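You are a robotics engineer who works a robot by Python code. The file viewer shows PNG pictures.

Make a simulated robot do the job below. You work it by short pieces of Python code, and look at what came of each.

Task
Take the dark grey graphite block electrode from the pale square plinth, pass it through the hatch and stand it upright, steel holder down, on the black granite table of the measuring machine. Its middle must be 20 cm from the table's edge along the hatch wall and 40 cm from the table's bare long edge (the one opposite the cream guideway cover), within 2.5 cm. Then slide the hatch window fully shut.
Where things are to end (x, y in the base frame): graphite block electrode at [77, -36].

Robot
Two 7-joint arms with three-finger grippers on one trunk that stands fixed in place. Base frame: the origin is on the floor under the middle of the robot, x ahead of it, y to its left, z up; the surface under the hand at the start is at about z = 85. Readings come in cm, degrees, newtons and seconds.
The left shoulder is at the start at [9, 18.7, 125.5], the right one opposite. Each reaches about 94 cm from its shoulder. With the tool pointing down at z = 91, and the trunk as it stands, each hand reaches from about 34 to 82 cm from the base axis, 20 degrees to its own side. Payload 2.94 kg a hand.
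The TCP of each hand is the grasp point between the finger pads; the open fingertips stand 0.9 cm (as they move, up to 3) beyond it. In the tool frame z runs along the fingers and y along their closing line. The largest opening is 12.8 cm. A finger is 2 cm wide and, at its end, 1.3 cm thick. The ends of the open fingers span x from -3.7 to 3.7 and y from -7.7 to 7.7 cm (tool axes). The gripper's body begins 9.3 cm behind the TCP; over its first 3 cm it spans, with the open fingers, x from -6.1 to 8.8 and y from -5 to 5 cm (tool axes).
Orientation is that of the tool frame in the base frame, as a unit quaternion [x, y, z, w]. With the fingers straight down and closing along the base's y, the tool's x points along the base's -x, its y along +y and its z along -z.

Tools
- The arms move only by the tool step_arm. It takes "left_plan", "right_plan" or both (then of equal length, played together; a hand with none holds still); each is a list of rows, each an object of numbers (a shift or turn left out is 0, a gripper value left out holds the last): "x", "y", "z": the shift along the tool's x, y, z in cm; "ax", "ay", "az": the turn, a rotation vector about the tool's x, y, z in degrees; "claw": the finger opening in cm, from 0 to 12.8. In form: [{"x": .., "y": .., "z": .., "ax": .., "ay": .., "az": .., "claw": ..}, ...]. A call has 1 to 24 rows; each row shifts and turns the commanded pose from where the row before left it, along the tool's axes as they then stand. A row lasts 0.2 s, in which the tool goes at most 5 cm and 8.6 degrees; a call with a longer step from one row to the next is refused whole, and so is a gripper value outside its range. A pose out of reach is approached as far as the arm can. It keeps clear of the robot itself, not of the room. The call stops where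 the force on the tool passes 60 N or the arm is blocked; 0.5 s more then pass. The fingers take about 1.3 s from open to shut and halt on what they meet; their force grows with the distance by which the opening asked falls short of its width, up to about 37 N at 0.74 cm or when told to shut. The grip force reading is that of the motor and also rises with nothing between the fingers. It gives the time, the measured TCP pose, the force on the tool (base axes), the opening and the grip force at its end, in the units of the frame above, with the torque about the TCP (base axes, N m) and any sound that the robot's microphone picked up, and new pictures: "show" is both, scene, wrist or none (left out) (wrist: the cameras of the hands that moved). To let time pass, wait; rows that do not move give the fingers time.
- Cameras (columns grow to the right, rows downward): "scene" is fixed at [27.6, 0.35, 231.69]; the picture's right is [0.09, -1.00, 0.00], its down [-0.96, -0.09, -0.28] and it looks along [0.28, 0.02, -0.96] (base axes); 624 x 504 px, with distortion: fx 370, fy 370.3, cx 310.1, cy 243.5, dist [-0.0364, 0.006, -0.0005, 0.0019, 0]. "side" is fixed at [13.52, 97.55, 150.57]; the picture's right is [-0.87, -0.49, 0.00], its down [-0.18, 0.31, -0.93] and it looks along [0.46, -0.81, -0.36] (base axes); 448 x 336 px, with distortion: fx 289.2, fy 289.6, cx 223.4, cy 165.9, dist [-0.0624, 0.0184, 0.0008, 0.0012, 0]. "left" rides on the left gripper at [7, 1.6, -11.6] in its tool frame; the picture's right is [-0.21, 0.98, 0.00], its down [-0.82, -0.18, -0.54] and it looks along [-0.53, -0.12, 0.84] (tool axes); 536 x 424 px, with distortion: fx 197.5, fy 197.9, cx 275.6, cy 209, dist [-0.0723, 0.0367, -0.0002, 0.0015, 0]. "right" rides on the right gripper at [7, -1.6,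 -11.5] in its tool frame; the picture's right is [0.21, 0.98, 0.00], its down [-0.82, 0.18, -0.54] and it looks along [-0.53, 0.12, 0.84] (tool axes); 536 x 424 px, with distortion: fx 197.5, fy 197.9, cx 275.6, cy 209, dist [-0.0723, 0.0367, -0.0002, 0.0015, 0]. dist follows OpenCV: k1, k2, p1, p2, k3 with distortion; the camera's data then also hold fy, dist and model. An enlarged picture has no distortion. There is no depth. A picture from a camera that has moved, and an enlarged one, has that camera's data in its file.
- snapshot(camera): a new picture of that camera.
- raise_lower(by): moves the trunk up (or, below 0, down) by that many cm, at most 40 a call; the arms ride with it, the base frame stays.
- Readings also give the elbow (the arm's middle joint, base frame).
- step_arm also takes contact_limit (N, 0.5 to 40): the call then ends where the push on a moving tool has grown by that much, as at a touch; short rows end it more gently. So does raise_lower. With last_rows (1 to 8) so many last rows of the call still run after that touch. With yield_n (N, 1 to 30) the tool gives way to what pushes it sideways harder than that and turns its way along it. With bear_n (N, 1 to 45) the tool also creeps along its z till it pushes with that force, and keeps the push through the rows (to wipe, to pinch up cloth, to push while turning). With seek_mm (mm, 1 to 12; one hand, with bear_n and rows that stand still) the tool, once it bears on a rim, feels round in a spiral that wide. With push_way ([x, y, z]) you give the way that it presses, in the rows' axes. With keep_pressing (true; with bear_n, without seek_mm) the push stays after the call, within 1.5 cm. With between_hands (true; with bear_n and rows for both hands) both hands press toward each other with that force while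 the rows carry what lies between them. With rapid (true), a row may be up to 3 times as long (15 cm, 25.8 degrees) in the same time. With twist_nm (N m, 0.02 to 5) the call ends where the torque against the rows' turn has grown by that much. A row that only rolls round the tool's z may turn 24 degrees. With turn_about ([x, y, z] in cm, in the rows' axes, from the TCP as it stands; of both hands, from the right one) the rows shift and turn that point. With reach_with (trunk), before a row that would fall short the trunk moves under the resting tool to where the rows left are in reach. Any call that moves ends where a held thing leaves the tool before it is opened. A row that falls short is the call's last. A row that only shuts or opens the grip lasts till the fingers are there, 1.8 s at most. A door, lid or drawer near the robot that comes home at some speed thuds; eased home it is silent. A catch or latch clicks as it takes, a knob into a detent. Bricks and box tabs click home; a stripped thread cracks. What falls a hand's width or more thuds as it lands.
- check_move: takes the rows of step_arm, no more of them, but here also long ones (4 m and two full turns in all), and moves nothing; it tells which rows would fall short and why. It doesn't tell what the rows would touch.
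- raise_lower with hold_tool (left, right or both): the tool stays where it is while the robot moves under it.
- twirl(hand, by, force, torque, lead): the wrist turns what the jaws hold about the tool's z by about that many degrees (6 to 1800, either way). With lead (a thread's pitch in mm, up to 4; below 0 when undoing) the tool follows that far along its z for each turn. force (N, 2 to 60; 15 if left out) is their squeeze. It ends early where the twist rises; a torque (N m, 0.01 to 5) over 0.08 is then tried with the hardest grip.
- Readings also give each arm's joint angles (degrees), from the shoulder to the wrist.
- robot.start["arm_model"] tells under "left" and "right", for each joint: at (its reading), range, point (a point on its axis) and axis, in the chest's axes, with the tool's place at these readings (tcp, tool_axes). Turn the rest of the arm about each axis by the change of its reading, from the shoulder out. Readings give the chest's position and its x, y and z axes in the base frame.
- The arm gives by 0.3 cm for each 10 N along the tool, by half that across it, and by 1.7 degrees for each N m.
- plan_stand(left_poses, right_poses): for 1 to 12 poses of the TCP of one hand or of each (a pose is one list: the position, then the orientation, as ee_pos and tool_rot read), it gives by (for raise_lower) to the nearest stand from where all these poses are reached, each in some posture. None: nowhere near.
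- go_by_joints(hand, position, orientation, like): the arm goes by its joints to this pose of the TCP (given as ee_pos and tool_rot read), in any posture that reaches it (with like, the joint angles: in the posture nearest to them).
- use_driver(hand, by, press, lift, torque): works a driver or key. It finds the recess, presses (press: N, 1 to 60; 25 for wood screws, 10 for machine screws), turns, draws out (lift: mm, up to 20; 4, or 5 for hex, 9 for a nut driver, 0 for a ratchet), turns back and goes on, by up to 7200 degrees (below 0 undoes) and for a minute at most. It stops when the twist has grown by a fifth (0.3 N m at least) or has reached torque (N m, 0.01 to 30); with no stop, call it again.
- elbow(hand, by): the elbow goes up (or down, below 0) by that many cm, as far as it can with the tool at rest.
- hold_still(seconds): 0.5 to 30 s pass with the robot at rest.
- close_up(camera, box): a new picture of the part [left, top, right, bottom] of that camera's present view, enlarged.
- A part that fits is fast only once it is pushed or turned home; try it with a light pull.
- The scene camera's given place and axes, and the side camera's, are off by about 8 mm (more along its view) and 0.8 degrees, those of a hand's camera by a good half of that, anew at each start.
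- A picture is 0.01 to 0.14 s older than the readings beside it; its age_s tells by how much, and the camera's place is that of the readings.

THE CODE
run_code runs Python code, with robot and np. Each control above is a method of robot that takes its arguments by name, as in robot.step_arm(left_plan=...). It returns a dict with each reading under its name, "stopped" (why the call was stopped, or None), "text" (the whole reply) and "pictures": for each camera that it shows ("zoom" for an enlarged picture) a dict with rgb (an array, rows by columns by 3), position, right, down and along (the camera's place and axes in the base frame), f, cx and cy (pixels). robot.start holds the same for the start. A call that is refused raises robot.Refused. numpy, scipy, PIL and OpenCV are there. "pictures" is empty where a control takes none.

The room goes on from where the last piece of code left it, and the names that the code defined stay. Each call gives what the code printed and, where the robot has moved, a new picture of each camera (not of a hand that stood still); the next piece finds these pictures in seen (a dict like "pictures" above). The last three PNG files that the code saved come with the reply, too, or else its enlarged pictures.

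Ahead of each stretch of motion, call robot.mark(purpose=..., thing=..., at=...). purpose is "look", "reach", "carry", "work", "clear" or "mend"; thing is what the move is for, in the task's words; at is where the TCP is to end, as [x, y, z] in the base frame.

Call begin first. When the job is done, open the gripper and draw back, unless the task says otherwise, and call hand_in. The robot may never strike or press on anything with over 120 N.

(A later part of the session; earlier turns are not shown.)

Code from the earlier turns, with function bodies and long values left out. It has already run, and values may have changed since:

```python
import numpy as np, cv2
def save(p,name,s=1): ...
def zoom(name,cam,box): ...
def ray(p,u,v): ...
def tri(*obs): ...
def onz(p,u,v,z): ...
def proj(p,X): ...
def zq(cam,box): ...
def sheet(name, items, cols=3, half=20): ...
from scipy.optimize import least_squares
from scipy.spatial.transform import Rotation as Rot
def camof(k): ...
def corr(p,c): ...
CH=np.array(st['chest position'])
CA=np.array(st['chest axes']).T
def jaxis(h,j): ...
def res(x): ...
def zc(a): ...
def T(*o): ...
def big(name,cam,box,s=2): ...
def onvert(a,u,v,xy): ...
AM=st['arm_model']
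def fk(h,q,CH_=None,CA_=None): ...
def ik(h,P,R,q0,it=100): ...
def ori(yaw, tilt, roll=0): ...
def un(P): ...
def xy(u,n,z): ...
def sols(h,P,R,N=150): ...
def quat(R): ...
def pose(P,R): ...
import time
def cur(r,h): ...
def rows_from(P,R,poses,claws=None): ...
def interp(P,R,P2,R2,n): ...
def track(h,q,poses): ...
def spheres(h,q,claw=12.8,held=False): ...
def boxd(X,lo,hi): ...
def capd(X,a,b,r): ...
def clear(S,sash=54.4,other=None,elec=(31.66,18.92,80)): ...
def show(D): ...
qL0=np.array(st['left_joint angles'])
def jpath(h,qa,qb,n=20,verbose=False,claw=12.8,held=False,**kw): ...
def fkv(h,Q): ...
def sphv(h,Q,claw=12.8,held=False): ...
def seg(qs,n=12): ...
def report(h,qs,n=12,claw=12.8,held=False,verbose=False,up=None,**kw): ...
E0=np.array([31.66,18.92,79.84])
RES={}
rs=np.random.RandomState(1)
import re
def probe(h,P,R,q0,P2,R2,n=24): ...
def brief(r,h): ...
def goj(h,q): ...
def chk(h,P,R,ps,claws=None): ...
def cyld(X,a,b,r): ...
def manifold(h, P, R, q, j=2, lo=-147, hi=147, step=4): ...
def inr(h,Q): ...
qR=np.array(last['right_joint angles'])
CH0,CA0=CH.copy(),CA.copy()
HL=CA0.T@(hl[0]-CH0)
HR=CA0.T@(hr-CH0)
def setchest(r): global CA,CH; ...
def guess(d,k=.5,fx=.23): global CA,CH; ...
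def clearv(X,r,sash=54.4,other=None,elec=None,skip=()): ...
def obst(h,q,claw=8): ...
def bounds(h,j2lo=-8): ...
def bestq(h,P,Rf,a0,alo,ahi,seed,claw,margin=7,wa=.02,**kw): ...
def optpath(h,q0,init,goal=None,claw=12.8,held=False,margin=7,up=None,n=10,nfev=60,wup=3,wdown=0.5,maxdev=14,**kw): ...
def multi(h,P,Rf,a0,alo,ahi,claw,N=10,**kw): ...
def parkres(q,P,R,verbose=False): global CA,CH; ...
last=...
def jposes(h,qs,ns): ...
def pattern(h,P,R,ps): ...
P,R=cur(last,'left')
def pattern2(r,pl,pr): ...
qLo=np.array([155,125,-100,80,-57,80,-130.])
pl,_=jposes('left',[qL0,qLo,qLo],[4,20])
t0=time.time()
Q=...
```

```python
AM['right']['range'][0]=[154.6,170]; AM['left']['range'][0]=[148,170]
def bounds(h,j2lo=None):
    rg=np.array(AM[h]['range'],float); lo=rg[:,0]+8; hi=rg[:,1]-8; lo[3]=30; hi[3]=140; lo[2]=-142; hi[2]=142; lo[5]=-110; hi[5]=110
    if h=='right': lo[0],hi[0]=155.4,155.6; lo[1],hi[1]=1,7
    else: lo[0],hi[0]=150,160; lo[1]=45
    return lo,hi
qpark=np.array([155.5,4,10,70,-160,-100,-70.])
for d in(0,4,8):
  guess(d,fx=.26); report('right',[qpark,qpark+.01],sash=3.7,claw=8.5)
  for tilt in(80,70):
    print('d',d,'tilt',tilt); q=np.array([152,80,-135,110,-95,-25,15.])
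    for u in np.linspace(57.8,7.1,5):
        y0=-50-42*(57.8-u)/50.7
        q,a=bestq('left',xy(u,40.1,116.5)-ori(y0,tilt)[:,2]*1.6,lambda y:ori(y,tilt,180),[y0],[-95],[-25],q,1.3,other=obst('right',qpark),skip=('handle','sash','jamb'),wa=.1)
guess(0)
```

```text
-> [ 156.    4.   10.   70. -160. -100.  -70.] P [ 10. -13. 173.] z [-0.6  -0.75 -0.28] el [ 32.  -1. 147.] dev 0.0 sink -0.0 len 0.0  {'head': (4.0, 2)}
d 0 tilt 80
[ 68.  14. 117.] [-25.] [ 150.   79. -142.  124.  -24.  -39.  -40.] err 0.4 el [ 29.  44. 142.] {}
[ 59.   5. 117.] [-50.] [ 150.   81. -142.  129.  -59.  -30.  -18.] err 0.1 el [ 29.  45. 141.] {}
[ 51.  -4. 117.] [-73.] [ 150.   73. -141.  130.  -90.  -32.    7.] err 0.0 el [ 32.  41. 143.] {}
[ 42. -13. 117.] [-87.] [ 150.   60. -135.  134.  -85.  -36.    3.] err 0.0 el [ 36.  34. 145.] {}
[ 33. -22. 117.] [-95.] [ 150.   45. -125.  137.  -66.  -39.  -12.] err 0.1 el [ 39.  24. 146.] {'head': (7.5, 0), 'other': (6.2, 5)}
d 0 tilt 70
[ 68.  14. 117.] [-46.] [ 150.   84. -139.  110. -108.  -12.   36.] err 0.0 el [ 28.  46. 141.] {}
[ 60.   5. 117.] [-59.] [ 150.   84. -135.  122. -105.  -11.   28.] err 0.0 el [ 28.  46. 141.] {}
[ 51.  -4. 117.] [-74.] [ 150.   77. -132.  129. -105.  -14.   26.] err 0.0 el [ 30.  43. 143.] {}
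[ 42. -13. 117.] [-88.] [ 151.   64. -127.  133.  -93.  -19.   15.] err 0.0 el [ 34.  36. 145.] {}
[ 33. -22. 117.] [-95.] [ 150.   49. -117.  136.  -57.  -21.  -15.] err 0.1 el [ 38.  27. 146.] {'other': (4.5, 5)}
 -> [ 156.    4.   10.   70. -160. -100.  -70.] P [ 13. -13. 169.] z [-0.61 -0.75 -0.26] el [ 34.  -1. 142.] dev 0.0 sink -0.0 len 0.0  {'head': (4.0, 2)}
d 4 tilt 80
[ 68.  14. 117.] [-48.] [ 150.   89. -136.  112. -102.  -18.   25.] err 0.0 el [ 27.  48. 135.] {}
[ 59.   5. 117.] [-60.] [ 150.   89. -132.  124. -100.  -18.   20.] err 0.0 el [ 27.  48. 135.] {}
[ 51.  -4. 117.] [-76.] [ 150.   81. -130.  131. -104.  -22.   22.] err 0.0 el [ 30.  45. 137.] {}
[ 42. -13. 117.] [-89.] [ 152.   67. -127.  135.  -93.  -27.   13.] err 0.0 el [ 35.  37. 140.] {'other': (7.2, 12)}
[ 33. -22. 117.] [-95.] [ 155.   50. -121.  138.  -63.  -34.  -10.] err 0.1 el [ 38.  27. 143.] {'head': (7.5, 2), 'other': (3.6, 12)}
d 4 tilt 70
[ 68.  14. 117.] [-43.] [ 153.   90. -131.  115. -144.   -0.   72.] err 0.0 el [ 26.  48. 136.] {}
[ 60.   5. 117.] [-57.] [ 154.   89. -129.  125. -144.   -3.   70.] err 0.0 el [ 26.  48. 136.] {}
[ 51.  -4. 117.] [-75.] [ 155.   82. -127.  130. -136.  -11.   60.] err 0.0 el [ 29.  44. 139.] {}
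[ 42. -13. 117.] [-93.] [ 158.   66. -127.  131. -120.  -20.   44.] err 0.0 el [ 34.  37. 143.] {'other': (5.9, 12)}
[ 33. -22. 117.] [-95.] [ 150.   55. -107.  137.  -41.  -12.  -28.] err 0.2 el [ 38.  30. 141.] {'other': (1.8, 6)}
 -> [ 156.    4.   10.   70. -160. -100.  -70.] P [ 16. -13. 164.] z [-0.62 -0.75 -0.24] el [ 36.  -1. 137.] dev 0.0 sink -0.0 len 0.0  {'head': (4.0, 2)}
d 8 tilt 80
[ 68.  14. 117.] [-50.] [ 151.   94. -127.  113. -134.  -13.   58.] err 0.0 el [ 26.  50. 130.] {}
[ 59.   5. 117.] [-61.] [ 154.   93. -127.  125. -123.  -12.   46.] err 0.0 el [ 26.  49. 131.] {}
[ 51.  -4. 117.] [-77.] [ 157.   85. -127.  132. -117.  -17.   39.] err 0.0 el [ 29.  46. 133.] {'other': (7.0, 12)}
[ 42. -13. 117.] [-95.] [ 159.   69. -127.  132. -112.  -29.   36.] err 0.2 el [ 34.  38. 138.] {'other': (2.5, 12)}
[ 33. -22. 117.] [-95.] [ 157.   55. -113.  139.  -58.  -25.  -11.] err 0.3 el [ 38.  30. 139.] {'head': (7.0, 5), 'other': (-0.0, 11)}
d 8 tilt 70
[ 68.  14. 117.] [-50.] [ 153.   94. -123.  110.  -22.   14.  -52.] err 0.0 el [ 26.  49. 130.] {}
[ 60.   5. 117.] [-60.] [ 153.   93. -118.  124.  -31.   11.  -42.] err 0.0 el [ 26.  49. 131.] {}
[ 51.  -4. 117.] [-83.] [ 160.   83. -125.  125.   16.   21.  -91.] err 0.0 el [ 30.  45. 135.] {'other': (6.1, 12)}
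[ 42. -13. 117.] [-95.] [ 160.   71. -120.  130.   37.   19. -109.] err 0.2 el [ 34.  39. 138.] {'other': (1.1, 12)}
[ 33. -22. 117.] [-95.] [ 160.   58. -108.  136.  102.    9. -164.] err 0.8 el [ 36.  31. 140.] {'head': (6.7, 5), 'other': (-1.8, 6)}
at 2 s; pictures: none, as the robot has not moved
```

```python
from scipy.interpolate import BSpline
def basis(m,N):
    k=3; t=np.r_[np.zeros(k),np.linspace(0,1,m-k+1),np.ones(k)]
    return BSpline(t,np.eye(m),k)(np.linspace(0,1,N))
def optspline(h,q0,init,goal,claw=8.5,held=False,up=None,margin=6.5,N=40,nfev=60,wup=2,wdown=.2,wj=1/12,**kw):
    lo,hi=bounds(h); init=np.clip(np.array(init,float),lo+.01,hi-.01); m=len(init)
    fixed=not callable(goal); B=basis(m+1+fixed,N)
    def C(x): return np.vstack([q0,x.reshape(m,7)]+([goal] if fixed else []))
    def f(x):
        Q=B@C(x); X,r,P,R=sphv(h,Q,claw,held); D=clearv(X,r,**kw); res=[]
        for k,v in D.items():
            if k=='head': v=v[:,4:]-2
            if k=='lintel': v=v+6
            mg=margin if k not in('elec','table','plinth') else 3
            res.append(np.maximum(mg-v.min(1),0)*1.5)
        # hand against own upper arm
        res.append(np.maximum(4-(np.linalg.norm(X[:,8:,None]-X[:,None,:4],axis=3)-r[8:,None]-r[None,:4]).min((1,2)),0))
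        res+= [(np.diff(Q,axis=0)*wj).ravel(),(np.diff(P,axis=0)/5).ravel(),(np.diff(R,axis=0)*4).ravel(),(np.diff(P,2,axis=0)/2).ravel()]
        res.append((((R@up)-[0,0,1])*wup).ravel() if up is not None else (R[:,2,2]+1)*wdown)
        if not fixed: res.append(goal(Q[-1],P[-1],R[-1]))
        return np.concatenate(res)
    s=least_squares(f,init.ravel(),bounds=(np.tile(lo,m),np.tile(hi,m)),max_nfev=nfev,x_scale=30)
    c=C(s.x); return basis(len(c),400)@c,s.cost,c
def rep(h,Q,claw=8.5,held=False,up=None,every=None,**kw):
    X,r,P,R=sphv(h,Q,claw,held); D=clearv(X,r,**kw); D['head']=D['head'][:,4:]
    ang=np.degrees(np.linalg.norm((Rot.from_matrix(R[:-1]).inv()*Rot.from_matrix(R[1:])).as_rotvec(),axis=1)).sum() if len(Q)>1 else 0
    print('len',np.linalg.norm(np.diff(P,axis=0),axis=1).sum().round(0),'turn',round(ang),{k:(round(float(v.min()),1),int(v.min(0).argmin())) for k,v in D.items() if v.min()<9})
    if every:
        for i in list(range(0,len(Q)-1,every))+[len(Q)-1]:
            print('   ',Q[i].round(0),P[i].round(0),R[i][:,2].round(2),'' if up is None else 'tilt %.0f'%np.degrees(np.arccos(min(1,(R[i]@up)[2]))),{k:round(float(v[i].min()),1) for k,v in D.items() if v[i].min()<7.5})
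qLw=np.array([153,115,-112,75,-57,95,-130.])
for d in(0,12,24):
    guess(d,fx=.26); rep('left',qLw[None],12.8,every=1)
guess(2.5,fx=.26); OL=obst('left',qLw,12.8); TILT=25
Rg=ori(87,TILT); Pg=E0+[0,0,3.6]-Rg[:,2]*1.8; up=Rg.T@[0,0,1]
qg,_=bestq('right',Pg,lambda t:ori(87,t),[TILT],[TILT-.01],[TILT+.01],[155.5,3,-135,122,0,-20,130],8.5,margin=3,skip=('plinth',),other=OL)
guess(0); OL=obst('left',qLw,12.8)
for dy,dz,t in((0,8,10),(4,9,15),(8,10,25),(8,12,20),(12,14,25)):
    qp,_=bestq('right',Pg+[0,dy,dz],lambda t:ori(87,t),[t],[-20],[45],qg,8.5,margin=3,skip=('plinth',),other=OL)
```

```text
len 0.0 turn 0 {}
    [ 153.  115. -112.   75.  -57.   95. -130.] [ 50.  54. 123.] [ 0.28 -0.4  -0.88]  {}
len 0.0 turn 0 {}
    [ 153.  115. -112.   75.  -57.   95. -130.] [ 53.  54. 106.] [ 0.18 -0.4  -0.9 ]  {}
len 0.0 turn 0 {'plinth': (5.2, 16)}
    [ 153.  115. -112.   75.  -57.   95. -130.] [55. 54. 90.] [ 0.09 -0.4  -0.91]  {'plinth': 5.2}
[32. 18. 85.] [25.] [ 155.    4. -135.  125.   -6.  -21.  140.] err 0.0 el [ 36.   0. 139.] {'head': (5.5, 2)}
[32. 18. 93.] [45.] [ 156.    7. -142.  133.  -35.  -45.  161.] err 0.1 el [ 36.  -2. 143.] {'head': (6.3, 2)}
[32. 22. 94.] [45.] [ 156.    7. -136.  129.  -30.  -40.  159.] err 0.3 el [ 36.  -1. 143.] {'head': (6.1, 2)}
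[32. 26. 95.] [45.] [ 156.    7. -131.  124.  -24.  -34.  156.] err 0.3 el [ 35.  -1. 143.] {'head': (6.0, 2)}
[32. 26. 97.] [45.] [ 156.    7. -130.  125.  -23.  -35.  155.] err 1.9 el [ 35.  -1. 143.] {'head': (6.0, 2)}
[32. 30. 99.] [45.] [ 156.    7. -124.  119.  -14.  -28.  148.] err 2.2 el [ 35.  -1. 143.] {'head': (5.8, 2), 'other': (6.8, 6)}
at 2 s; pictures: none, as the robot has not moved
```

```python
t0=time.time()
qLw=np.array([153,118,-102,70,-57,100,-130.])
guess(2.5,fx=.26); OL=obst('left',qLw,12.8); rep('left',qLw[None],12.8,every=1)
def onsphere(Pfun,R,seed,j2=4,j1=155.5,s0=0):
    def f(x):
        p,Rt,_=fkv('right',np.r_[j1,j2,x[:5]]); return np.r_[p[0]-Pfun(x[5]),Rot.from_matrix(R@Rt[0].T).as_rotvec()*30]
    s=least_squares(f,np.r_[seed[2:],s0]); return np.r_[j1,j2,s.x[:5]],s.x[5],s.cost
q=qg
for dy in(0,3,6,9,12,15):
    q,dz,c=onsphere(lambda s:Pg+[.052*dy,dy,s],Rg,q); print(dy,q.round(0),round(dz,1),round(c,4))
    if dy==9: qp=q
out=[]
for k in range(5):
    m=5; init=[qR+(qp-qR)*(i+1)/(m+1)+rs.randn(7)*[0,0,10,5,25,15,20]*(k>0) for i in range(m)]
    for v,j4 in zip(init,(50,40,50,80,100)): v[3]=j4
    out.append(optspline('right',qR,init,qp,other=OL,elec=E0,nfev=40))
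out.sort(key=lambda a:a[1]); RES['reachS']=out; print([round(o[1]) for o in out],round(time.time()-t0)); rep('right',out[0][0],other=OL,elec=E0,every=33)
qe=np.array([155.5,4,125,88,-105,-55,-30.])
out=[]
for k in range(3):
    init=[qp+(qe-qp)*(i+1)/(m+1)+rs.randn(7)*[0,0,10,5,15,5,20]*(k>0) for i in range(m)]
    for v,j4,j5 in zip(init,(100,70,45,40,50),(90,100,30,-50,-90)): v[3]=j4; v[4]=j5; v[5]=-100
    out.append(optspline('right',qp,init,qe,other=OL,claw=5,held=True,up=up,nfev=40))
out.sort(key=lambda a:a[1]); RES['carryS']=out; print([round(o[1]) for o in out],round(time.time()-t0)); rep('right',out[0][0],5,True,up,other=OL,every=33)
guess(0)
```

```text
len 0.0 turn 0 {}
    [ 153.  118. -102.   70.  -57.  100. -130.] [ 48.  57. 125.] [ 0.38 -0.44 -0.82]  {}
0 [ 156.    4. -135.  125.   -6.  -20.  140.] 0.1 0.0
3 [ 156.    4. -131.  121.    5.  -17.  130.] 0.9 0.0
6 [ 156.    4. -127.  117.   23.  -14.  114.] 2.1 0.0
9 [ 156.    4. -123.  113.   47.  -12.   91.] 3.5 0.0
12 [ 156.    4. -119.  108.   74.  -13.   65.] 5.4 0.0
15 [ 156.    4. -115.  104.   95.  -16.   45.] 7.7 0.0
[47, 48, 104, 209, 238] 8
len 198.0 turn 301 {'jamb': (6.5, 18), 'plinth': (5.7, 14), 'elec': (3.0, 14), 'other': (6.2, 16)}
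    [155.   3. 125.  92.  59.  83. 128.] [ 59. -28. 114.] [-0.02  0.   -1.  ]  {}
    [155.   2. 101.  77.  52. 102. 131.] [ 57. -30. 132.] [-0.05 -0.24 -0.97]  {}
    [155.   1.  77.  63.  46. 109. 131.] [ 52. -30. 149.] [-0.03 -0.6  -0.8 ]  {}
    [155.   2.  53.  51.  42. 110. 129.] [ 46. -25. 163.] [-0.1  -0.88 -0.47]  {'jamb': 6.5}
    [155.   2.  27.  44.  40. 110. 125.] [ 36. -16. 172.] [-0.29 -0.95 -0.13]  {}
    [155.   3.   1.  41.  38. 110. 120.] [ 27.  -4. 175.] [-0.55 -0.83  0.1 ]  {}
    [155.   4. -27.  41.  36. 110. 114.] [ 20.   9. 171.] [-0.79 -0.59  0.17]  {}
    [155.   5. -55.  43.  34. 109. 107.] [ 18.  22. 161.] [-0.95 -0.3   0.09]  {}
    [155.   6. -81.  48.  33. 104. 100.] [ 20.  31. 147.] [-1.   -0.03 -0.07]  {}
    [ 155.    6. -103.   59.   32.   90.   95.] [ 24.  37. 131.] [-0.94  0.22 -0.27]  {'other': 7.4}
    [ 155.    7. -116.   75.   32.   64.   91.] [ 28.  39. 114.] [-0.75  0.44 -0.49]  {}
    [ 156.    6. -122.   94.   36.   29.   90.] [30. 36. 99.] [-0.43  0.54 -0.72]  {}
    [ 156.    4. -123.  112.   46.   -9.   91.] [32. 28. 89.] [-0.02  0.44 -0.9 ]  {'plinth': 6.4, 'elec': 3.8, 'other': 7.1}
    [ 156.    4. -123.  113.   47.  -12.   91.] [32. 27. 89.] [ 0.02  0.42 -0.91]  {'plinth': 5.7, 'elec': 3.0, 'other': 6.7}
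[57, 57, 57] 12
len 177.0 turn 170 {'sash': (5.7, 19), 'plinth': (1.9, 19), 'head': (8.4, 1), 'other': (6.7, 6)}
    [ 156.    4. -123.  113.   47.  -12.   91.] [32. 27. 89.] [ 0.02  0.42 -0.91] tilt 0 {'plinth': 1.9, 'other': 6.7}
    [ 155.    6. -116.  103.   75.  -23.   77.] [39. 33. 95.] [ 0.22  0.44 -0.87] tilt 5 {}
    [ 155.    7. -107.   88.   94.  -42.   66.] [ 45.  37. 103.] [ 0.39  0.34 -0.86] tilt 8 {}
    [155.   7. -93.  73. 102. -63.  57.] [ 48.  39. 115.] [ 0.43  0.26 -0.87] tilt 7 {}
    [155.   7. -76.  58.  98. -81.  51.] [ 49.  39. 128.] [ 0.44  0.27 -0.86] tilt 6 {}
    [156.   7. -56.  48.  83. -94.  46.] [ 50.  36. 139.] [ 0.48  0.31 -0.82] tilt 10 {}
    [ 156.    6.  -34.   44.   59. -103.   38.] [ 52.  32. 149.] [ 0.59  0.34 -0.74] tilt 18 {}
    [ 156.    5.  -10.   48.   29. -108.   26.] [ 53.  26. 160.] [ 0.75  0.36 -0.55] tilt 32 {}
    [ 156.    3.   14.   57.   -6. -110.   10.] [ 55.  14. 169.] [ 0.9   0.28 -0.34] tilt 45 {}
    [ 156.    2.   39.   65.  -40. -110.   -5.] [ 59.  -4. 169.] [ 0.93  0.08 -0.36] tilt 44 {}
    [ 156.    1.   65.   70.  -70. -108.  -19.] [ 64. -17. 157.] [ 0.76 -0.03 -0.64] tilt 26 {}
    [156.   2.  92.  75. -93. -96. -28.] [ 68. -25. 140.] [ 0.54 -0.06 -0.84] tilt 9 {}
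    [ 156.    4.  122.   86. -105.  -60.  -30.] [ 72. -33. 122.] [ 0.49 -0.2  -0.85] tilt 7 {}
    [ 156.    4.  125.   88. -105.  -55.  -30.] [ 73. -33. 120.] [ 0.49 -0.23 -0.84] tilt 8 {}
at 2 s; pictures: none, as the robot has not moved
```

```python
robot.mark(purpose='reach',thing='graphite block electrode',at=[31.6,18.0,85.1])
r=robot.raise_lower(by=-3); last=r; brief(r,'right'); brief(r,'left'); setchest(r)
print(np.degrees(np.arctan2(CA[0,2],CA[2,2])),r['trunk travel left (down, up)'])
for h in('left','right'): print(fk(h,r[h+'_joint angles'])[0]-r[h+'_ee_pos'])
```

```text
t 3.7 stopped None
  ee_pos [59.01, -27.84, 114.76]
  tool_rot [0.001, 1.0, 0.002, -0.002]
  contact_force [-0.8, -0.7, -0.7]
  ft_torque [0.01, 0.02, 0.03]
  width 8.55
  finger_force 0.1
  joint angles [154.5, 0.4, 119.1, 93.3, 62.8, 87.2, 124.5]
  elbow [37.88, -1.89, 138.74]
  chest [5.33, 0.05, 120.11] {}
t 3.7 stopped None
  ee_pos [54.99, 11.86, 137.09]
  tool_rot [0.0, 1.0, 0.001, 0.0]
  contact_force [-1.0, 1.1, 0.3]
  ft_torque [0.01, 0.0, 0.01]
  width 12.79
  finger_force 0.0
  joint angles [156.4, 61.8, -86.6, 73.6, -56.6, 115.3, -128.8]
  elbow [34.43, 33.27, 144.94]
  chest [5.33, 0.05, 120.11] {}
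28.084619517255362 [-41.0, 13.7]
[-0.03  0.02 -0.08]
[-0.11 -0.   -0.01]
at 4 s; pictures: scene, right, left, side
```

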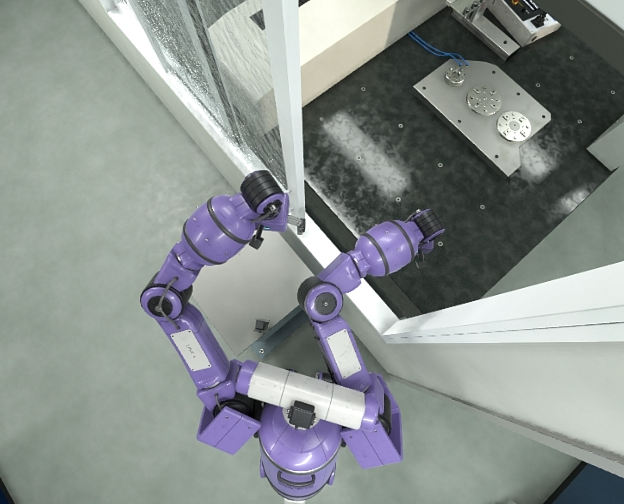

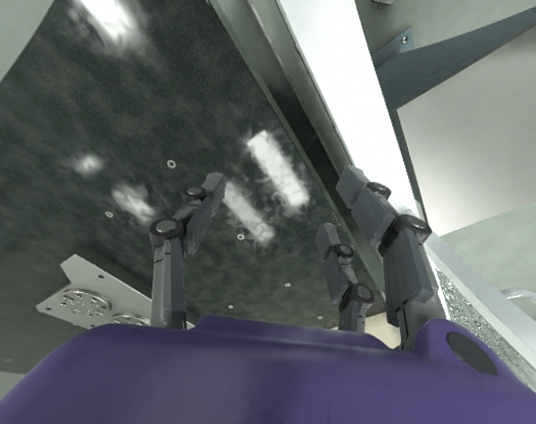

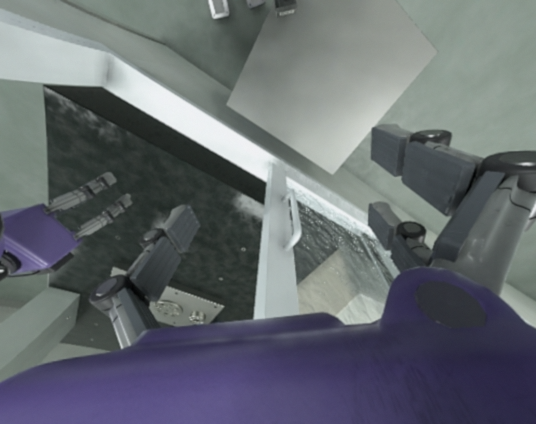

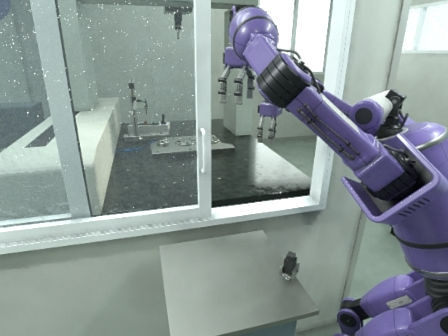

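```python
def guess(d,k=.9,fx=.26):
    global CH,CA
    CH=CH0+[fx*d,0.05,-d*1.04]; CA=Rot.from_euler('y',k*d,degrees=True).as_matrix()@CA0
setchest(last)
for TILT in(25,30,33):
  Rg=ori(87,TILT); Pg=E0+[0,0,3.6]-Rg[:,2]*1.9; q=qg
  for j1,j2 in((154.6,0),(154.6,5),(155.5,5),(156,10)):
    o=[]
    for dy in(0,4,8,12):
        q,dz,c=onsphere(lambda s:Pg+[.052*dy,dy,s],Rg,q if dy else qg,j2,j1); o.append(round(dz,1))
        if dy==0: q_=q
    print(TILT,j1,j2,o,q_.round(0),q.round(0))
for d in(12,14,16):
    guess(d)
    for yaw in(-10,-25,-40):
        Rp=ori(yaw,30); Pp=np.array([77.2,-36.1,88.4])-Rp[:,2]*1.9
        def f(x):
            p,Rt,_=fkv('right',np.r_[155,x]); return np.r_[p[0]-Pp,Rot.from_matrix(Rp@Rt[0].T).as_rotvec()*30]
        print(d,yaw,least_squares(f,qe[1:]).x.round(0))
setchest(last)
P,R=cur(last,'right')
u=proj(seen['left'],P); print(u); big('f_left','left',[u[0]-45,u[1]-30,u[0]+35,u[1]+33])
u=proj(seen['side'],P); big('f_side','side',[u[0]-24,u[1]-22,u[0]+24,u[1]+14],2)
```

```text
25 154.6 0 [np.float64(-3.5), np.float64(-2.6), np.float64(-1.1), np.float64(0.9)] [ 155.    0. -138.  123.  -11.  -23.  146.] [ 155.    0. -123.  107.   56.  -12.   83.]
25 154.6 5 [np.float64(-1.3), np.float64(-0.1), np.float64(1.7), np.float64(4.2)] [ 155.    5. -134.  125.   -1.  -21.  134.] [ 155.    5. -119.  109.   72.  -15.   65.]
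25 155.5 5 [np.float64(-1.0), np.float64(0.3), np.float64(2.1), np.float64(4.5)] [ 156.    5. -134.  125.   -3.  -21.  136.] [ 156.    5. -119.  109.   73.  -15.   64.]
25 156 10 [np.float64(1.5), np.float64(3.1), np.float64(5.3), np.float64(8.4)] [ 156.   10. -131.  127.    9.  -19.  122.] [ 156.   10. -114.  111.   86.  -19.   51.]
30 154.6 0 [np.float64(-2.7), np.float64(-2.0), np.float64(-0.9), np.float64(0.8)] [ 155.    0. -140.  125.  -21.  -31.  154.] [ 155.    0. -126.  110.   17.  -14.  121.]
30 154.6 5 [np.float64(-0.7), np.float64(0.2), np.float64(1.8), np.float64(3.9)] [ 155.    5. -137.  127.  -15.  -28.  146.] [ 155.    5. -121.  112.   37.  -14.   99.]
30 155.5 5 [np.float64(-0.3), np.float64(0.6), np.float64(2.1), np.float64(4.2)] [ 156.    5. -137.  127.  -16.  -28.  147.] [ 156.    5. -122.  112.   37.  -14.  100.]
30 156 10 [np.float64(1.9), np.float64(3.3), np.float64(5.2), np.float64(7.8)] [ 156.   10. -134.  129.   -8.  -25.  138.] [ 156.   10. -117.  114.   57.  -15.   79.]
33 154.6 0 [np.float64(-2.1), np.float64(-1.6), np.float64(-0.6), np.float64(1.0)] [ 155.    0. -141.  127.  -25.  -35.  157.] [ 155.    0. -127.  111.    2.  -17.  135.]
33 154.6 5 [np.float64(-0.2), np.float64(0.6), np.float64(2.0), np.float64(3.9)] [ 155.    5. -139.  128.  -20.  -32.  150.] [ 155.    5. -123.  113.   18.  -16.  117.]
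33 155.5 5 [np.float64(0.2), np.float64(1.0), np.float64(2.3), np.float64(4.3)] [ 156.    5. -139.  129.  -21.  -32.  151.] [ 156.    5. -123.  114.   17.  -16.  119.]
33 156 10 [np.float64(2.4), np.float64(3.5), np.float64(5.3), np.float64(7.6)] [ 156.   10. -136.  131.  -15.  -29.  144.] [ 156.   10. -119.  115.   37.  -15.   98.]
12 -10 [ 18. 142.  89. -91. -40. -66.]
12 -25 [ 15. 143.  88. -99. -34. -42.]
12 -40 [  13.  145.   85. -118.  -30.   -9.]
14 -10 [ 14. 134.  90. -87. -48. -64.]
14 -25 [ 10. 134.  90. -94. -42. -42.]
14 -40 [   8.  135.   87. -109.  -37.  -14.]
16 -10 [ 10. 126.  91. -84. -55. -63.]
16 -25 [  7. 126.  91. -90. -49. -42.]
16 -40 [   5.  127.   88. -103.  -44.  -16.]
[ 91.79 200.52]
at 4 s; pictures: f_left.png, f_side.png
```

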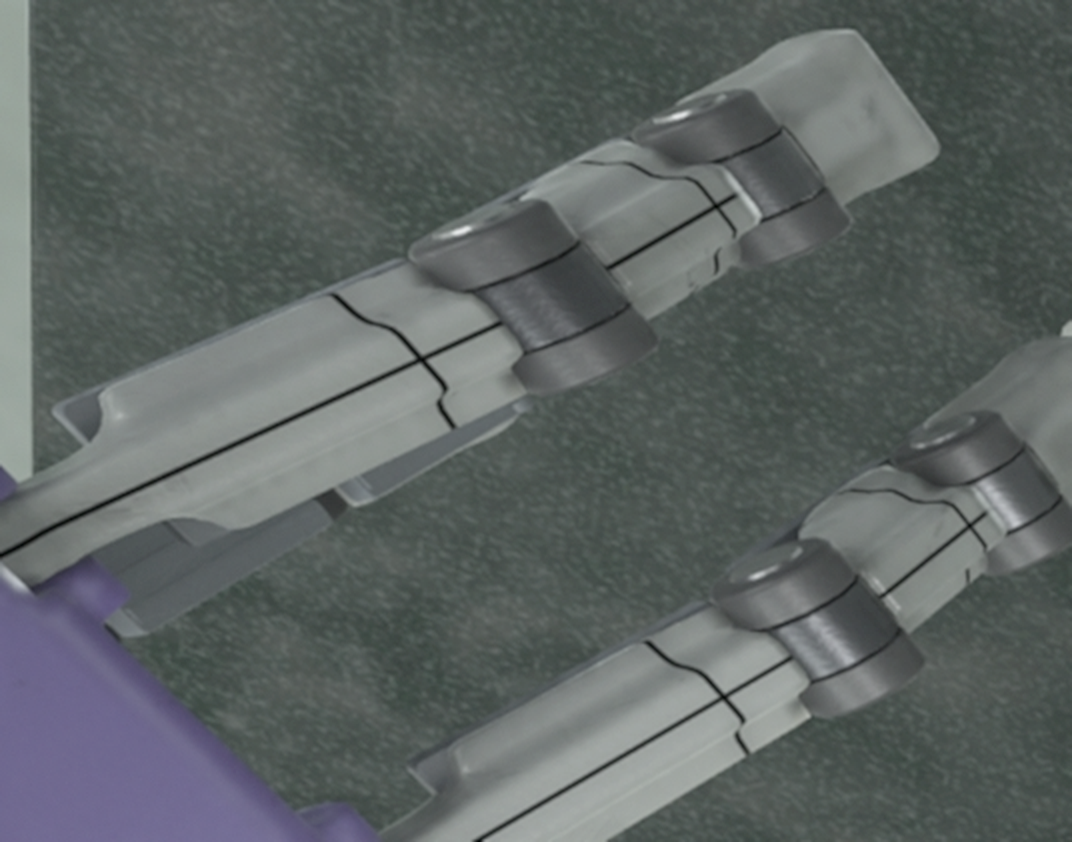

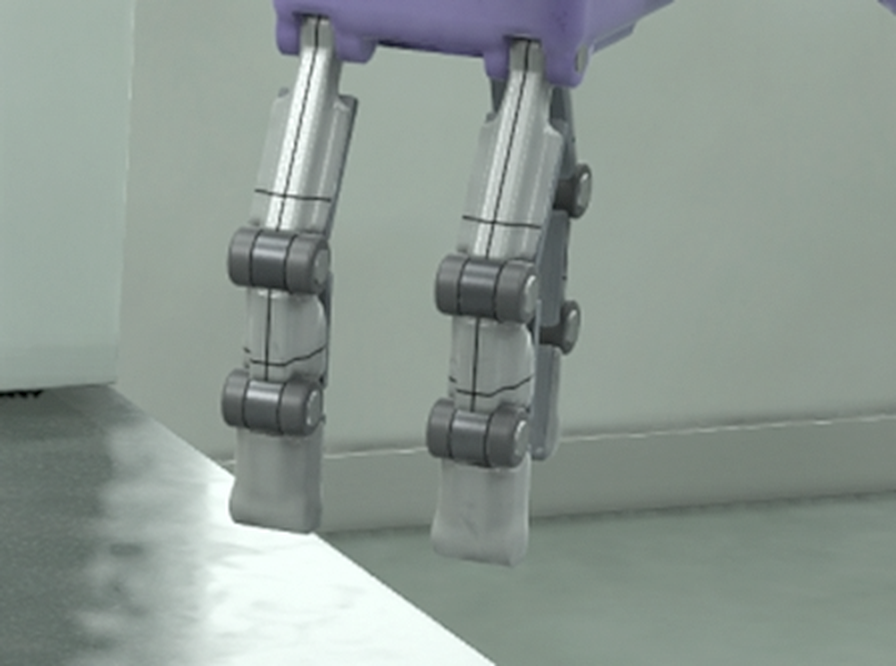

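```python
tp=T(('f_left',898,90),('f_side',473,560)); print(tp, R.T@(tp[0]-P))
def bounds(h,j2lo=None):
    rg=np.array(AM[h]['range'],float); lo=rg[:,0]+8; hi=rg[:,1]-8; lo[3]=42; hi[3]=140; lo[2]=-142; hi[2]=142; lo[5]=-106; hi[5]=106
    if h=='right': lo[0],hi[0]=155.0,155.2; lo[1],hi[1]=1,5
    else: lo[0],hi[0]=150,160; lo[1]=45
    return lo,hi
TILT=30; Rg=ori(87,TILT); Pg=E0+[0,0,3.6]-Rg[:,2]*1.9; up=Rg.T@[0,0,1]
qR=np.array(last['right_joint angles']); qL=np.array(last['left_joint angles'])
qLw=np.array([156,120,-95,66,-57,100,-130.]); rep('left',seg([qL,qLw],20),12.8,every=5); OL=obst('left',qLw,12.8)
qp,dz,c=onsphere(lambda s:Pg+[.052*11,11,s],Rg,qg,6,155.1); print(qp,dz,c)
Qr,c,Cr=optspline('right',qR,RES['reachS'][0][2][1:-1],qp,other=OL,elec=E0,nfev=60); rep('right',Qr,other=OL,elec=E0,every=40)
def resample(h,Q,dmax=4.8,amax=8.2,jmax=14,n=None):
    P,R,_=fkv(h,Q); a=np.degrees(np.linalg.norm((Rot.from_matrix(R[:-1]).inv()*Rot.from_matrix(R[1:])).as_rotvec(),axis=1))
    s=np.r_[0,np.cumsum(np.maximum.reduce([np.linalg.norm(np.diff(P,axis=0),axis=1)/dmax,a/amax,np.abs(np.diff(Q,axis=0)).max(1)/jmax]))]
    n=n or int(np.ceil(s[-1])); Qn=np.stack([np.interp(np.linspace(0,s[-1],n+1)[1:],s,Q[:,j]) for j in range(7)],1)
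    Ps,Rs,_=fkv(h,Qn); return list(zip(Ps,Rs)),Qn
pr,Qn=resample('right',Qr); print(len(pr))
pl,Ql=resample('left',np.vstack([qL,seg([qL,qLw],100)]),n=18); pl+= [pl[-1]]*6; Ql=np.vstack([Ql]+[Ql[-1]]*6)
print('arms',[round(float(clearv(*sphv('right',Qn[i],8.5)[:2],other=obst('left',Ql[i],12.8))['other'].min())) for i in range(24)])
print(pattern2(last,pl,pr[:24]))
k=pr[1::2]+([pr[-1]] if len(pr)%2 else []); k=(k+[(Pg,Rg)])[-24:]
print(pattern2(last,(pl[1::2]+[pl[-1]]*12)[:len(k)],k))
```

```text
(array([ 56.28, -22.43, 112.28]), [0.1, 0.1]) [2.73 5.39 2.51]
len 48.0 turn 70 {'sash': (7.6, 8)}
    [ 156.   65.  -87.   73.  -57.  115. -129.] [ 55.  14. 137.] [ 0.01 -0.04 -1.  ]  {}
    [ 156.   79.  -89.   71.  -57.  111. -129.] [ 57.  26. 138.] [ 0.11 -0.23 -0.97]  {}
    [ 156.   94.  -91.   69.  -57.  107. -129.] [ 56.  38. 137.] [ 0.24 -0.37 -0.9 ]  {}
    [ 156.  108.  -93.   68.  -57.  103. -130.] [ 52.  50. 134.] [ 0.4  -0.44 -0.8 ]  {}
    [ 156.  120.  -95.   66.  -57.  100. -130.] [ 47.  59. 130.] [ 0.53 -0.46 -0.72]  {}
[ 155.1     6.   -121.9   113.59   33.38  -14.61  102.44] 4.102048047169037 2.6688891601245018e-24
len 201.0 turn 299 {'jamb': (6.4, 18), 'plinth': (6.1, 14), 'elec': (3.3, 12), 'other': (6.2, 16)}
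    [154.   0. 119.  93.  63.  87. 124.] [ 59. -28. 115.] [-0.  0. -1.]  {}
    [155.   1.  91.  76.  53. 102. 130.] [ 56. -32. 136.] [ 0.01 -0.37 -0.93]  {}
    [155.   1.  63.  59.  46. 106. 131.] [ 50. -29. 156.] [-0.02 -0.79 -0.62]  {}
    [155.   2.  34.  48.  41. 106. 130.] [ 40. -20. 170.] [-0.21 -0.96 -0.17]  {'jamb': 6.9}
    [155.   3.   4.  44.  37. 106. 126.] [ 29.  -6. 175.] [-0.52 -0.84  0.14]  {}
    [155.   4. -28.  43.  34. 106. 120.] [ 20.  11. 171.] [-0.82 -0.53  0.22]  {}
    [155.   5. -60.  43.  30. 105. 113.] [ 19.  27. 157.] [-0.98 -0.16  0.08]  {}
    [155.   5. -88.  49.  28.  95. 107.] [ 22.  37. 139.] [-0.97  0.16 -0.17]  {}
    [ 155.    5. -108.   65.   26.   68.  102.] [ 27.  42. 119.] [-0.79  0.42 -0.45]  {'other': 6.9}
    [ 155.    5. -117.   90.   27.   28.  101.] [ 29.  40. 100.] [-0.43  0.56 -0.71]  {}
    [ 155.    6. -122.  114.   33.  -15.  102.] [32. 29. 89.] [ 0.03  0.5  -0.87]  {'plinth': 6.1, 'elec': 3.3, 'other': 6.9}
43
arms [12, 14, 16, 16, 16, 16, 16, 16, 16, 16, 16, 16, 16, 16, 16, 16, 16, 16, 16, 16, 16, 16, 16, 16]
l:........................  r:...................xxxxx  meet the robot's body short by 3.9 cm and 6.0 degrees
l:.......................  r:.........xxxxxxxxxxxxxx  meet the robot's body short by 5.6 cm and 8.0 degrees
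at 4 s; pictures: scene, side
```

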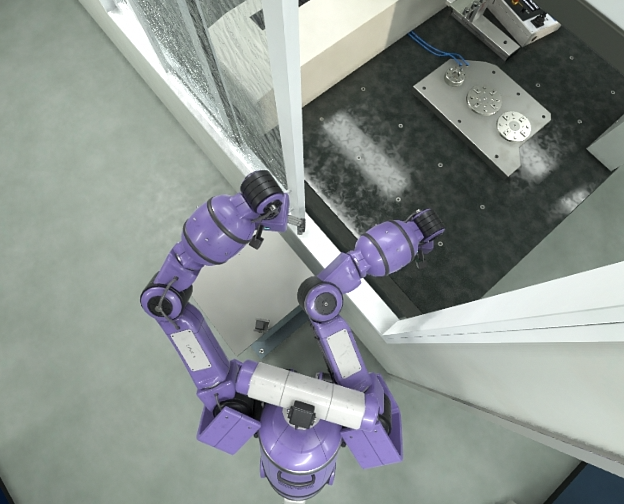

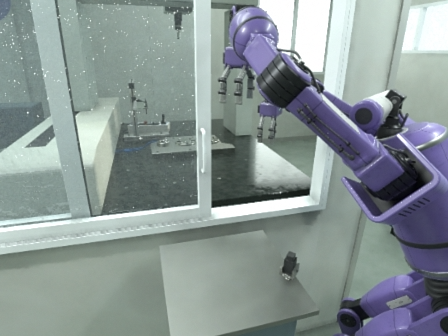

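```python
print(Qn[17:22].round(0)); t0=time.time()
def bump(Q,j,amt,c=0,w=45): Q=Q.copy(); Q[:,j]+=amt*np.exp(-((Q[:,2]-c)/w)**2); return Q
for b1 in(.5,1,1.5):
  for b2,b4 in((0,0),(-2,10)):
    Q=bump(bump(bump(Qr,0,b1),1,b2),3,b4,-15)
    pr,Qn=resample('right',Q); k=pr[1::2]+([pr[-1]] if len(pr)%2 else []); k=(k+[(Pg,Rg)])[-24:]
    print(b1,b2,b4,len(pr),pattern2(last,pl,pr[:24])[27:],'\n          ',pattern2(last,(pl[1::2]+[pl[-1]]*12)[:len(k)],k)[26:],round(time.time()-t0))
```

```text
[[155.   3.  -0.  44.  37. 106. 125.]
 [155.   3.  -8.  43.  36. 106. 124.]
 [155.   4. -15.  43.  35. 106. 123.]
 [155.   4. -22.  43.  34. 106. 121.]
 [155.   4. -30.  43.  34. 106. 120.]]
0.5 0 0 43  r:...................x....  meet the robot's body short by 1.0 cm and 2.0 degrees 
            r:.........x............x  meet the robot's body short by 2.0 cm and 3.0 degrees 3
0.5 -2 10 43  r:........................ 
            r:..........x...........x  meet the robot's body short by 8.1 cm and 12.0 degrees 5
1 0 0 43  r:.....................x..  meet the robot's body short by 4.5 cm and 7.0 degrees 
            r:..........x...........x  meet the robot's body short by 8.0 cm and 12.0 degrees 8
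1 -2 10 43  r:........................ 
            r:......................x  meet the robot's body short by 10.8 cm and 0.0 degrees 11
1.5 0 0 43  r:.....................x..  meet the robot's body short by 4.5 cm and 7.0 degrees 
            r:..........x...........x  meet the robot's body short by 6.4 cm and 10.0 degrees 14
1.5 -2 10 43  r:........................ 
            r:......................x  meet the robot's body short by 10.4 cm and 0.0 degrees 16
at 4 s; pictures: scene, side
```

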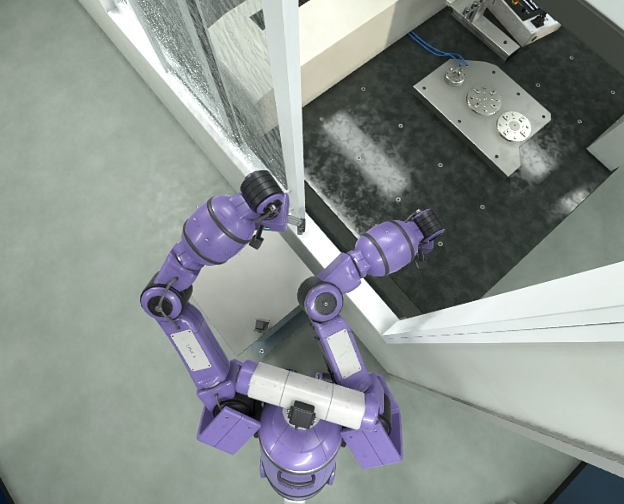

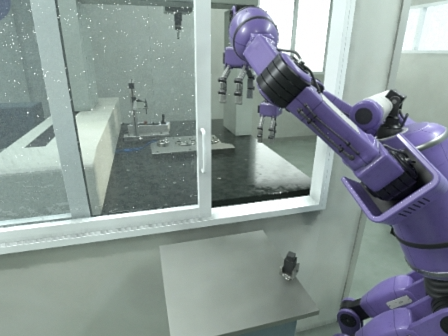

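```python
Qr2=bump(bump(bump(Qr,0,1),1,-2),3,10,-15); rep('right',Qr2,other=OL,elec=E0)
pr14,_=resample('right',Qr2,n=15); plq=(pl[3::4]+[pl[-1]]*24)[:24]; t0=time.time()
for j2 in(0,3,6,9):
    ps=[];q=qp;qs=[]
    for dy in np.linspace(12,0,9):
        q,dz,c=onsphere(lambda s:Pg+[.052*dy,dy,s],Rg,q,j2,155); ps.append((Pg+[.052*dy,dy,dz],Rg)); qs.append(q)
    print(j2,pattern2(last,plq,pr14+ps)[27:],round(time.time()-t0)); print(np.array(qs)[:,2:5].T.round(0))
```

```text
len 202.0 turn 298 {'jamb': (5.7, 18), 'plinth': (6.1, 14), 'elec': (3.3, 12), 'other': (6.1, 16)}
0  r:.......x.......xxxxxxxxx  meet the robot's body short by 11.1 cm and 17.0 degrees 2
[[-126. -127. -129. -131. -133. -135. -136. -138. -140.]
 [ 110.  112.  114.  116.  118.  120.  122.  124.  125.]
 [  16.    8.    1.   -5.   -9.  -13.  -16.  -18.  -21.]]
3  r:.......x........x.x.....  meet the robot's body short by 11.1 cm and 17.0 degrees 4
[[-123. -125. -127. -129. -131. -133. -134. -136. -138.]
 [ 111.  113.  115.  117.  119.  121.  123.  125.  127.]
 [  28.   18.   10.    3.   -3.   -7.  -11.  -15.  -18.]]
6  r:.......x.........xx.xx..  meet the robot's body short by 11.1 cm and 17.0 degrees 6
[[-121. -123. -125. -126. -128. -130. -132. -134. -136.]
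 [ 112.  114.  116.  118.  120.  122.  124.  126.  128.]
 [  41.   30.   20.   12.    5.   -1.   -6.  -10.  -14.]]
9  r:.......x.......x.xxxxxxx  meet the robot's body short by 11.1 cm and 17.0 degrees 9
[[-118. -120. -122. -124. -126. -128. -130. -132. -134.]
 [ 113.  115.  117.  119.  121.  123.  125.  127.  129.]
 [  53.   42.   31.   22.   13.    7.    1.   -5.   -9.]]
at 4 s; pictures: scene, side
```

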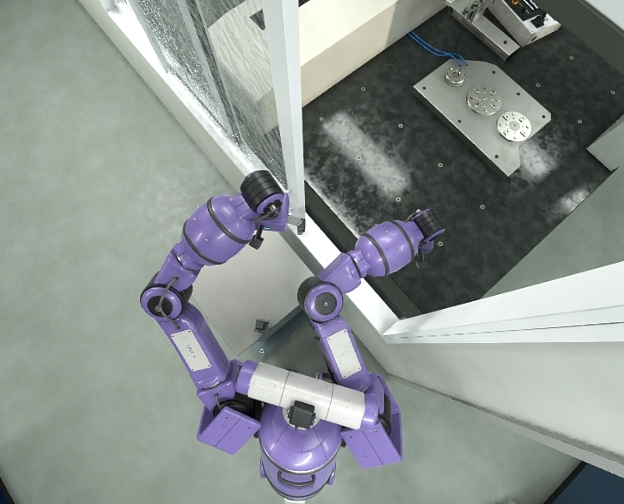

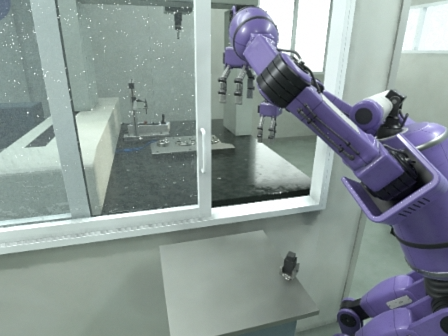

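```python
t0=time.time(); P,R=cur(last,'right')
for j3 in(100,110,120,130,140):
    a=np.array([154.7,2,j3,90,60,80,124.]); b=a.copy(); b[1]=16; c=a.copy(); c[1]=-6
    print('+',j3,'up',pattern2(last,None,jposes('right',[qR,a,b],[3,14])[0])[:20],'down',pattern2(last,None,jposes('right',[qR,a,c],[3,8])[0])[:14],round(time.time()-t0))
pr12,_=resample('right',Qr2[:340],n=11)
for j3,j4 in((-110,100),(-120,110),(-128,120),(-135,127),(-135,100),(-142,127)):
    a=np.array([154.7,3,j3,j4,20,-40,110.]); b=a.copy(); b[1]=11; c=a.copy(); c[1]=-5
    print('-',j3,j4,'up',pattern2(last,plq[:23],pr12+jposes('right',[Qr2[339],a,b],[4,8])[0])[27:53],'down',pattern2(last,plq[:23],pr12+jposes('right',[Qr2[339],a,c],[4,8])[0])[44:53],round(time.time()-t0))
```

```text
+ 100 up r:................. down r:.......xxxx  0
+ 110 up r:................. down r:.......xxxx  1
+ 120 up r:................. down r:.......xxxx  1
+ 130 up r:................. down r:.......xxxx  2
+ 140 up r:................. down r:........xxx  2
- -110 100 up r:....................... down ....xxxx  6
- -120 110 up r:....................... down ....xxxx  10
- -128 120 up r:....................... down ....xxxx  14
- -135 127 up r:....................... down ....xxxx  18
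- -135 100 up r:....................... down ....xxxx  23
- -142 127 up r:....................... down ....xxxx  27
at 4 s; pictures: scene, side
```

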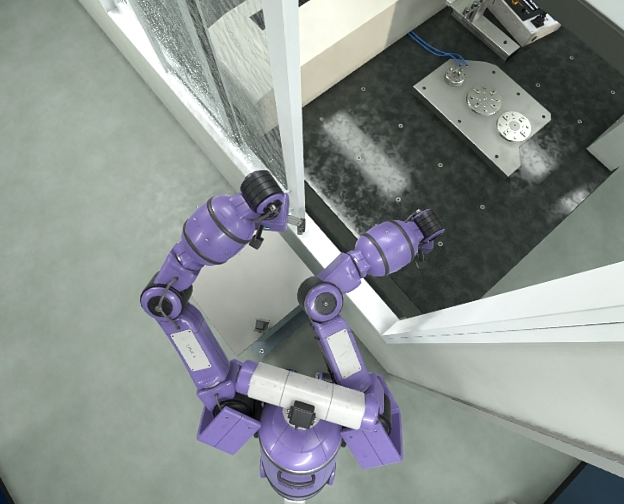

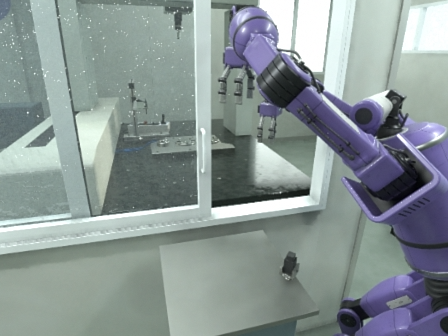

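```python
pr,Qn=resample('right',Qr2)
s=pattern2(last,pl,pr[:24]); print(s); assert 'x' not in s
robot.mark(purpose='reach',thing='graphite block electrode',at=[round(float(v),1) for v in Pg])
r=robot.step_arm(left_plan=rows_from(*cur(last,'left'),pl,[4.5]*24),right_plan=rows_from(*cur(last,'right'),pr[:24])); last=r; setchest(r)
brief(r,'right'); brief(r,'left'); print(Qn[23],pr[23][0])
```

```text
l:........................  r:........................
t 4.8 stopped stopped in row 3 (left hand): the arm was blocked (arm near the robot's body); the commanded pose is now the measured one
  ee_pos [58.33, -29.81, 122.04]
  tool_rot [0.019, 0.999, -0.049, 0.004]
  contact_force [1.0, -0.2, -0.4]
  ft_torque [0.02, 0.0, 0.01]
  width 8.51
  finger_force 0.1
  joint angles [155.3, 0.1, 109.8, 88.8, 59.1, 93.0, 126.4]
  elbow [37.3, -1.54, 139.76]
  chest [5.48, -0.11, 120.25] {"left joints allow a turn about the tool's z of": [0.0, -300.0], "right joints allow a turn about the tool's z of": [0.0, -20.0], 'stops so far': 1, 'stopped in row 3 (left hand)': "the arm was blocked (arm near the robot's body); the commanded pose is now the measured one"}
t 4.8 stopped stopped in row 3 (left hand): the arm was blocked (arm near the robot's body); the commanded pose is now the measured one
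  ee_pos [56.17, 15.86, 137.77]
  tool_rot [-0.045, 0.998, -0.039, 0.012]
  contact_force [-0.1, 0.6, -0.1]
  ft_torque [0.02, 0.03, 0.01]
  width 4.49
  finger_force 0.1
  joint angles [155.1, 67.4, -85.3, 73.1, -57.5, 114.4, -128.4]
  elbow [33.08, 36.72, 143.79]
  chest [5.48, -0.11, 120.25] {"left joints allow a turn about the tool's z of": [0.0, -300.0], "right joints allow a turn about the tool's z of": [0.0, -20.0], 'stops so far': 1, 'stopped in row 3 (left hand)': "the arm was blocked (arm near the robot's body); the commanded pose is now the measured one"}
[155.41   3.4  -42.51  49.44  32.21 105.86 116.87] [ 14.63  18.12 163.31]
at 5 s; pictures: scene, right, left, side
```

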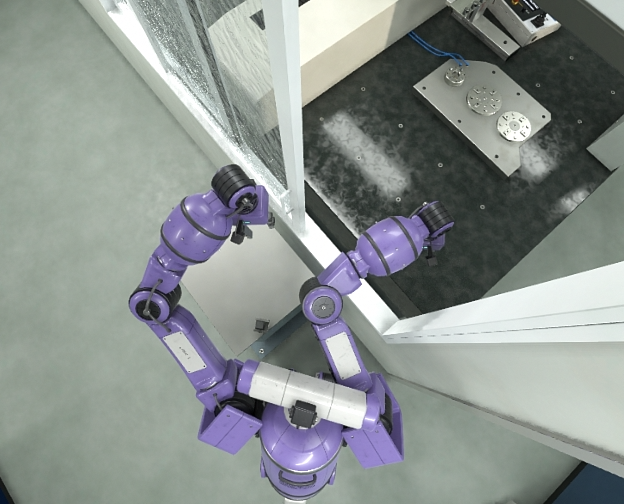

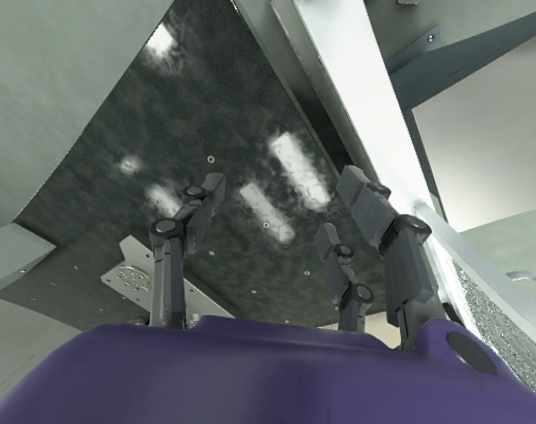

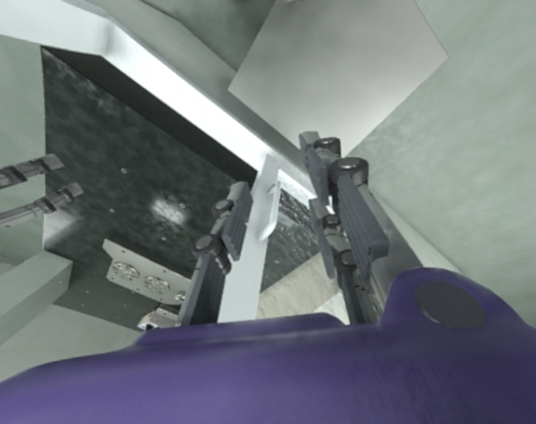

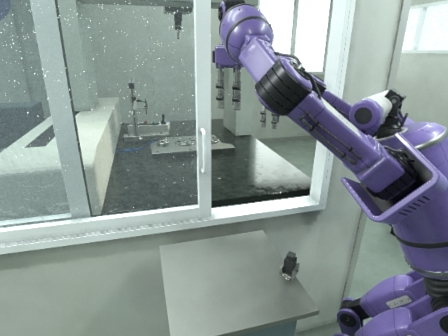

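```python
print(last['text'])
big('sh_scene','scene',[190,330,420,480],2)
big('sh_side','side',[330,70,448,220],3)
for a in('sh_scene','sh_side'):
    print(a,proj(zc(a),CH+CA@HL),proj(zc(a),CH+CA@HR))
```

```text
t: 4.8
left_ee_pos: [56.17, 15.86, 137.77]
left_tool_rot: [-0.045, 0.998, -0.039, 0.012]
left_contact_force: [-0.1, 0.6, -0.1]
left_ft_torque: [0.02, 0.03, 0.01]
left_width: 4.49
left_finger_force: 0.1
left_joint angles: [155.1, 67.4, -85.3, 73.1, -57.5, 114.4, -128.4]
left_elbow: [33.08, 36.72, 143.79]
right_ee_pos: [58.33, -29.81, 122.04]
right_tool_rot: [0.019, 0.999, -0.049, 0.004]
right_contact_force: [1.0, -0.2, -0.4]
right_ft_torque: [0.02, 0.0, 0.01]
right_width: 8.51
right_finger_force: 0.1
right_joint angles: [155.3, 0.1, 109.8, 88.8, 59.1, 93.0, 126.4]
right_elbow: [37.3, -1.54, 139.76]
left joints allow a turn about the tool's z of: [0.0, -300.0]
right joints allow a turn about the tool's z of: [0.0, -20.0]
trunk travel left (down, up): [-41.1, 13.6]
chest position: [5.48, -0.11, 120.25]
chest axes: [[0.8819, 0.0008, -0.4715], [0.0, 1.0, 0.0017], [0.4715, -0.0015, 0.8819]]
stops so far: 1
stopped in row 3 (left hand): the arm was blocked (arm near the robot's body); the commanded pose is now the measured one
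sh_scene [271.7 321.5] [1019.84  538.81]
sh_side [697.04 319.87] [883.21 186.76]
at 5 s; pictures: sh_scene.png, sh_side.png
```

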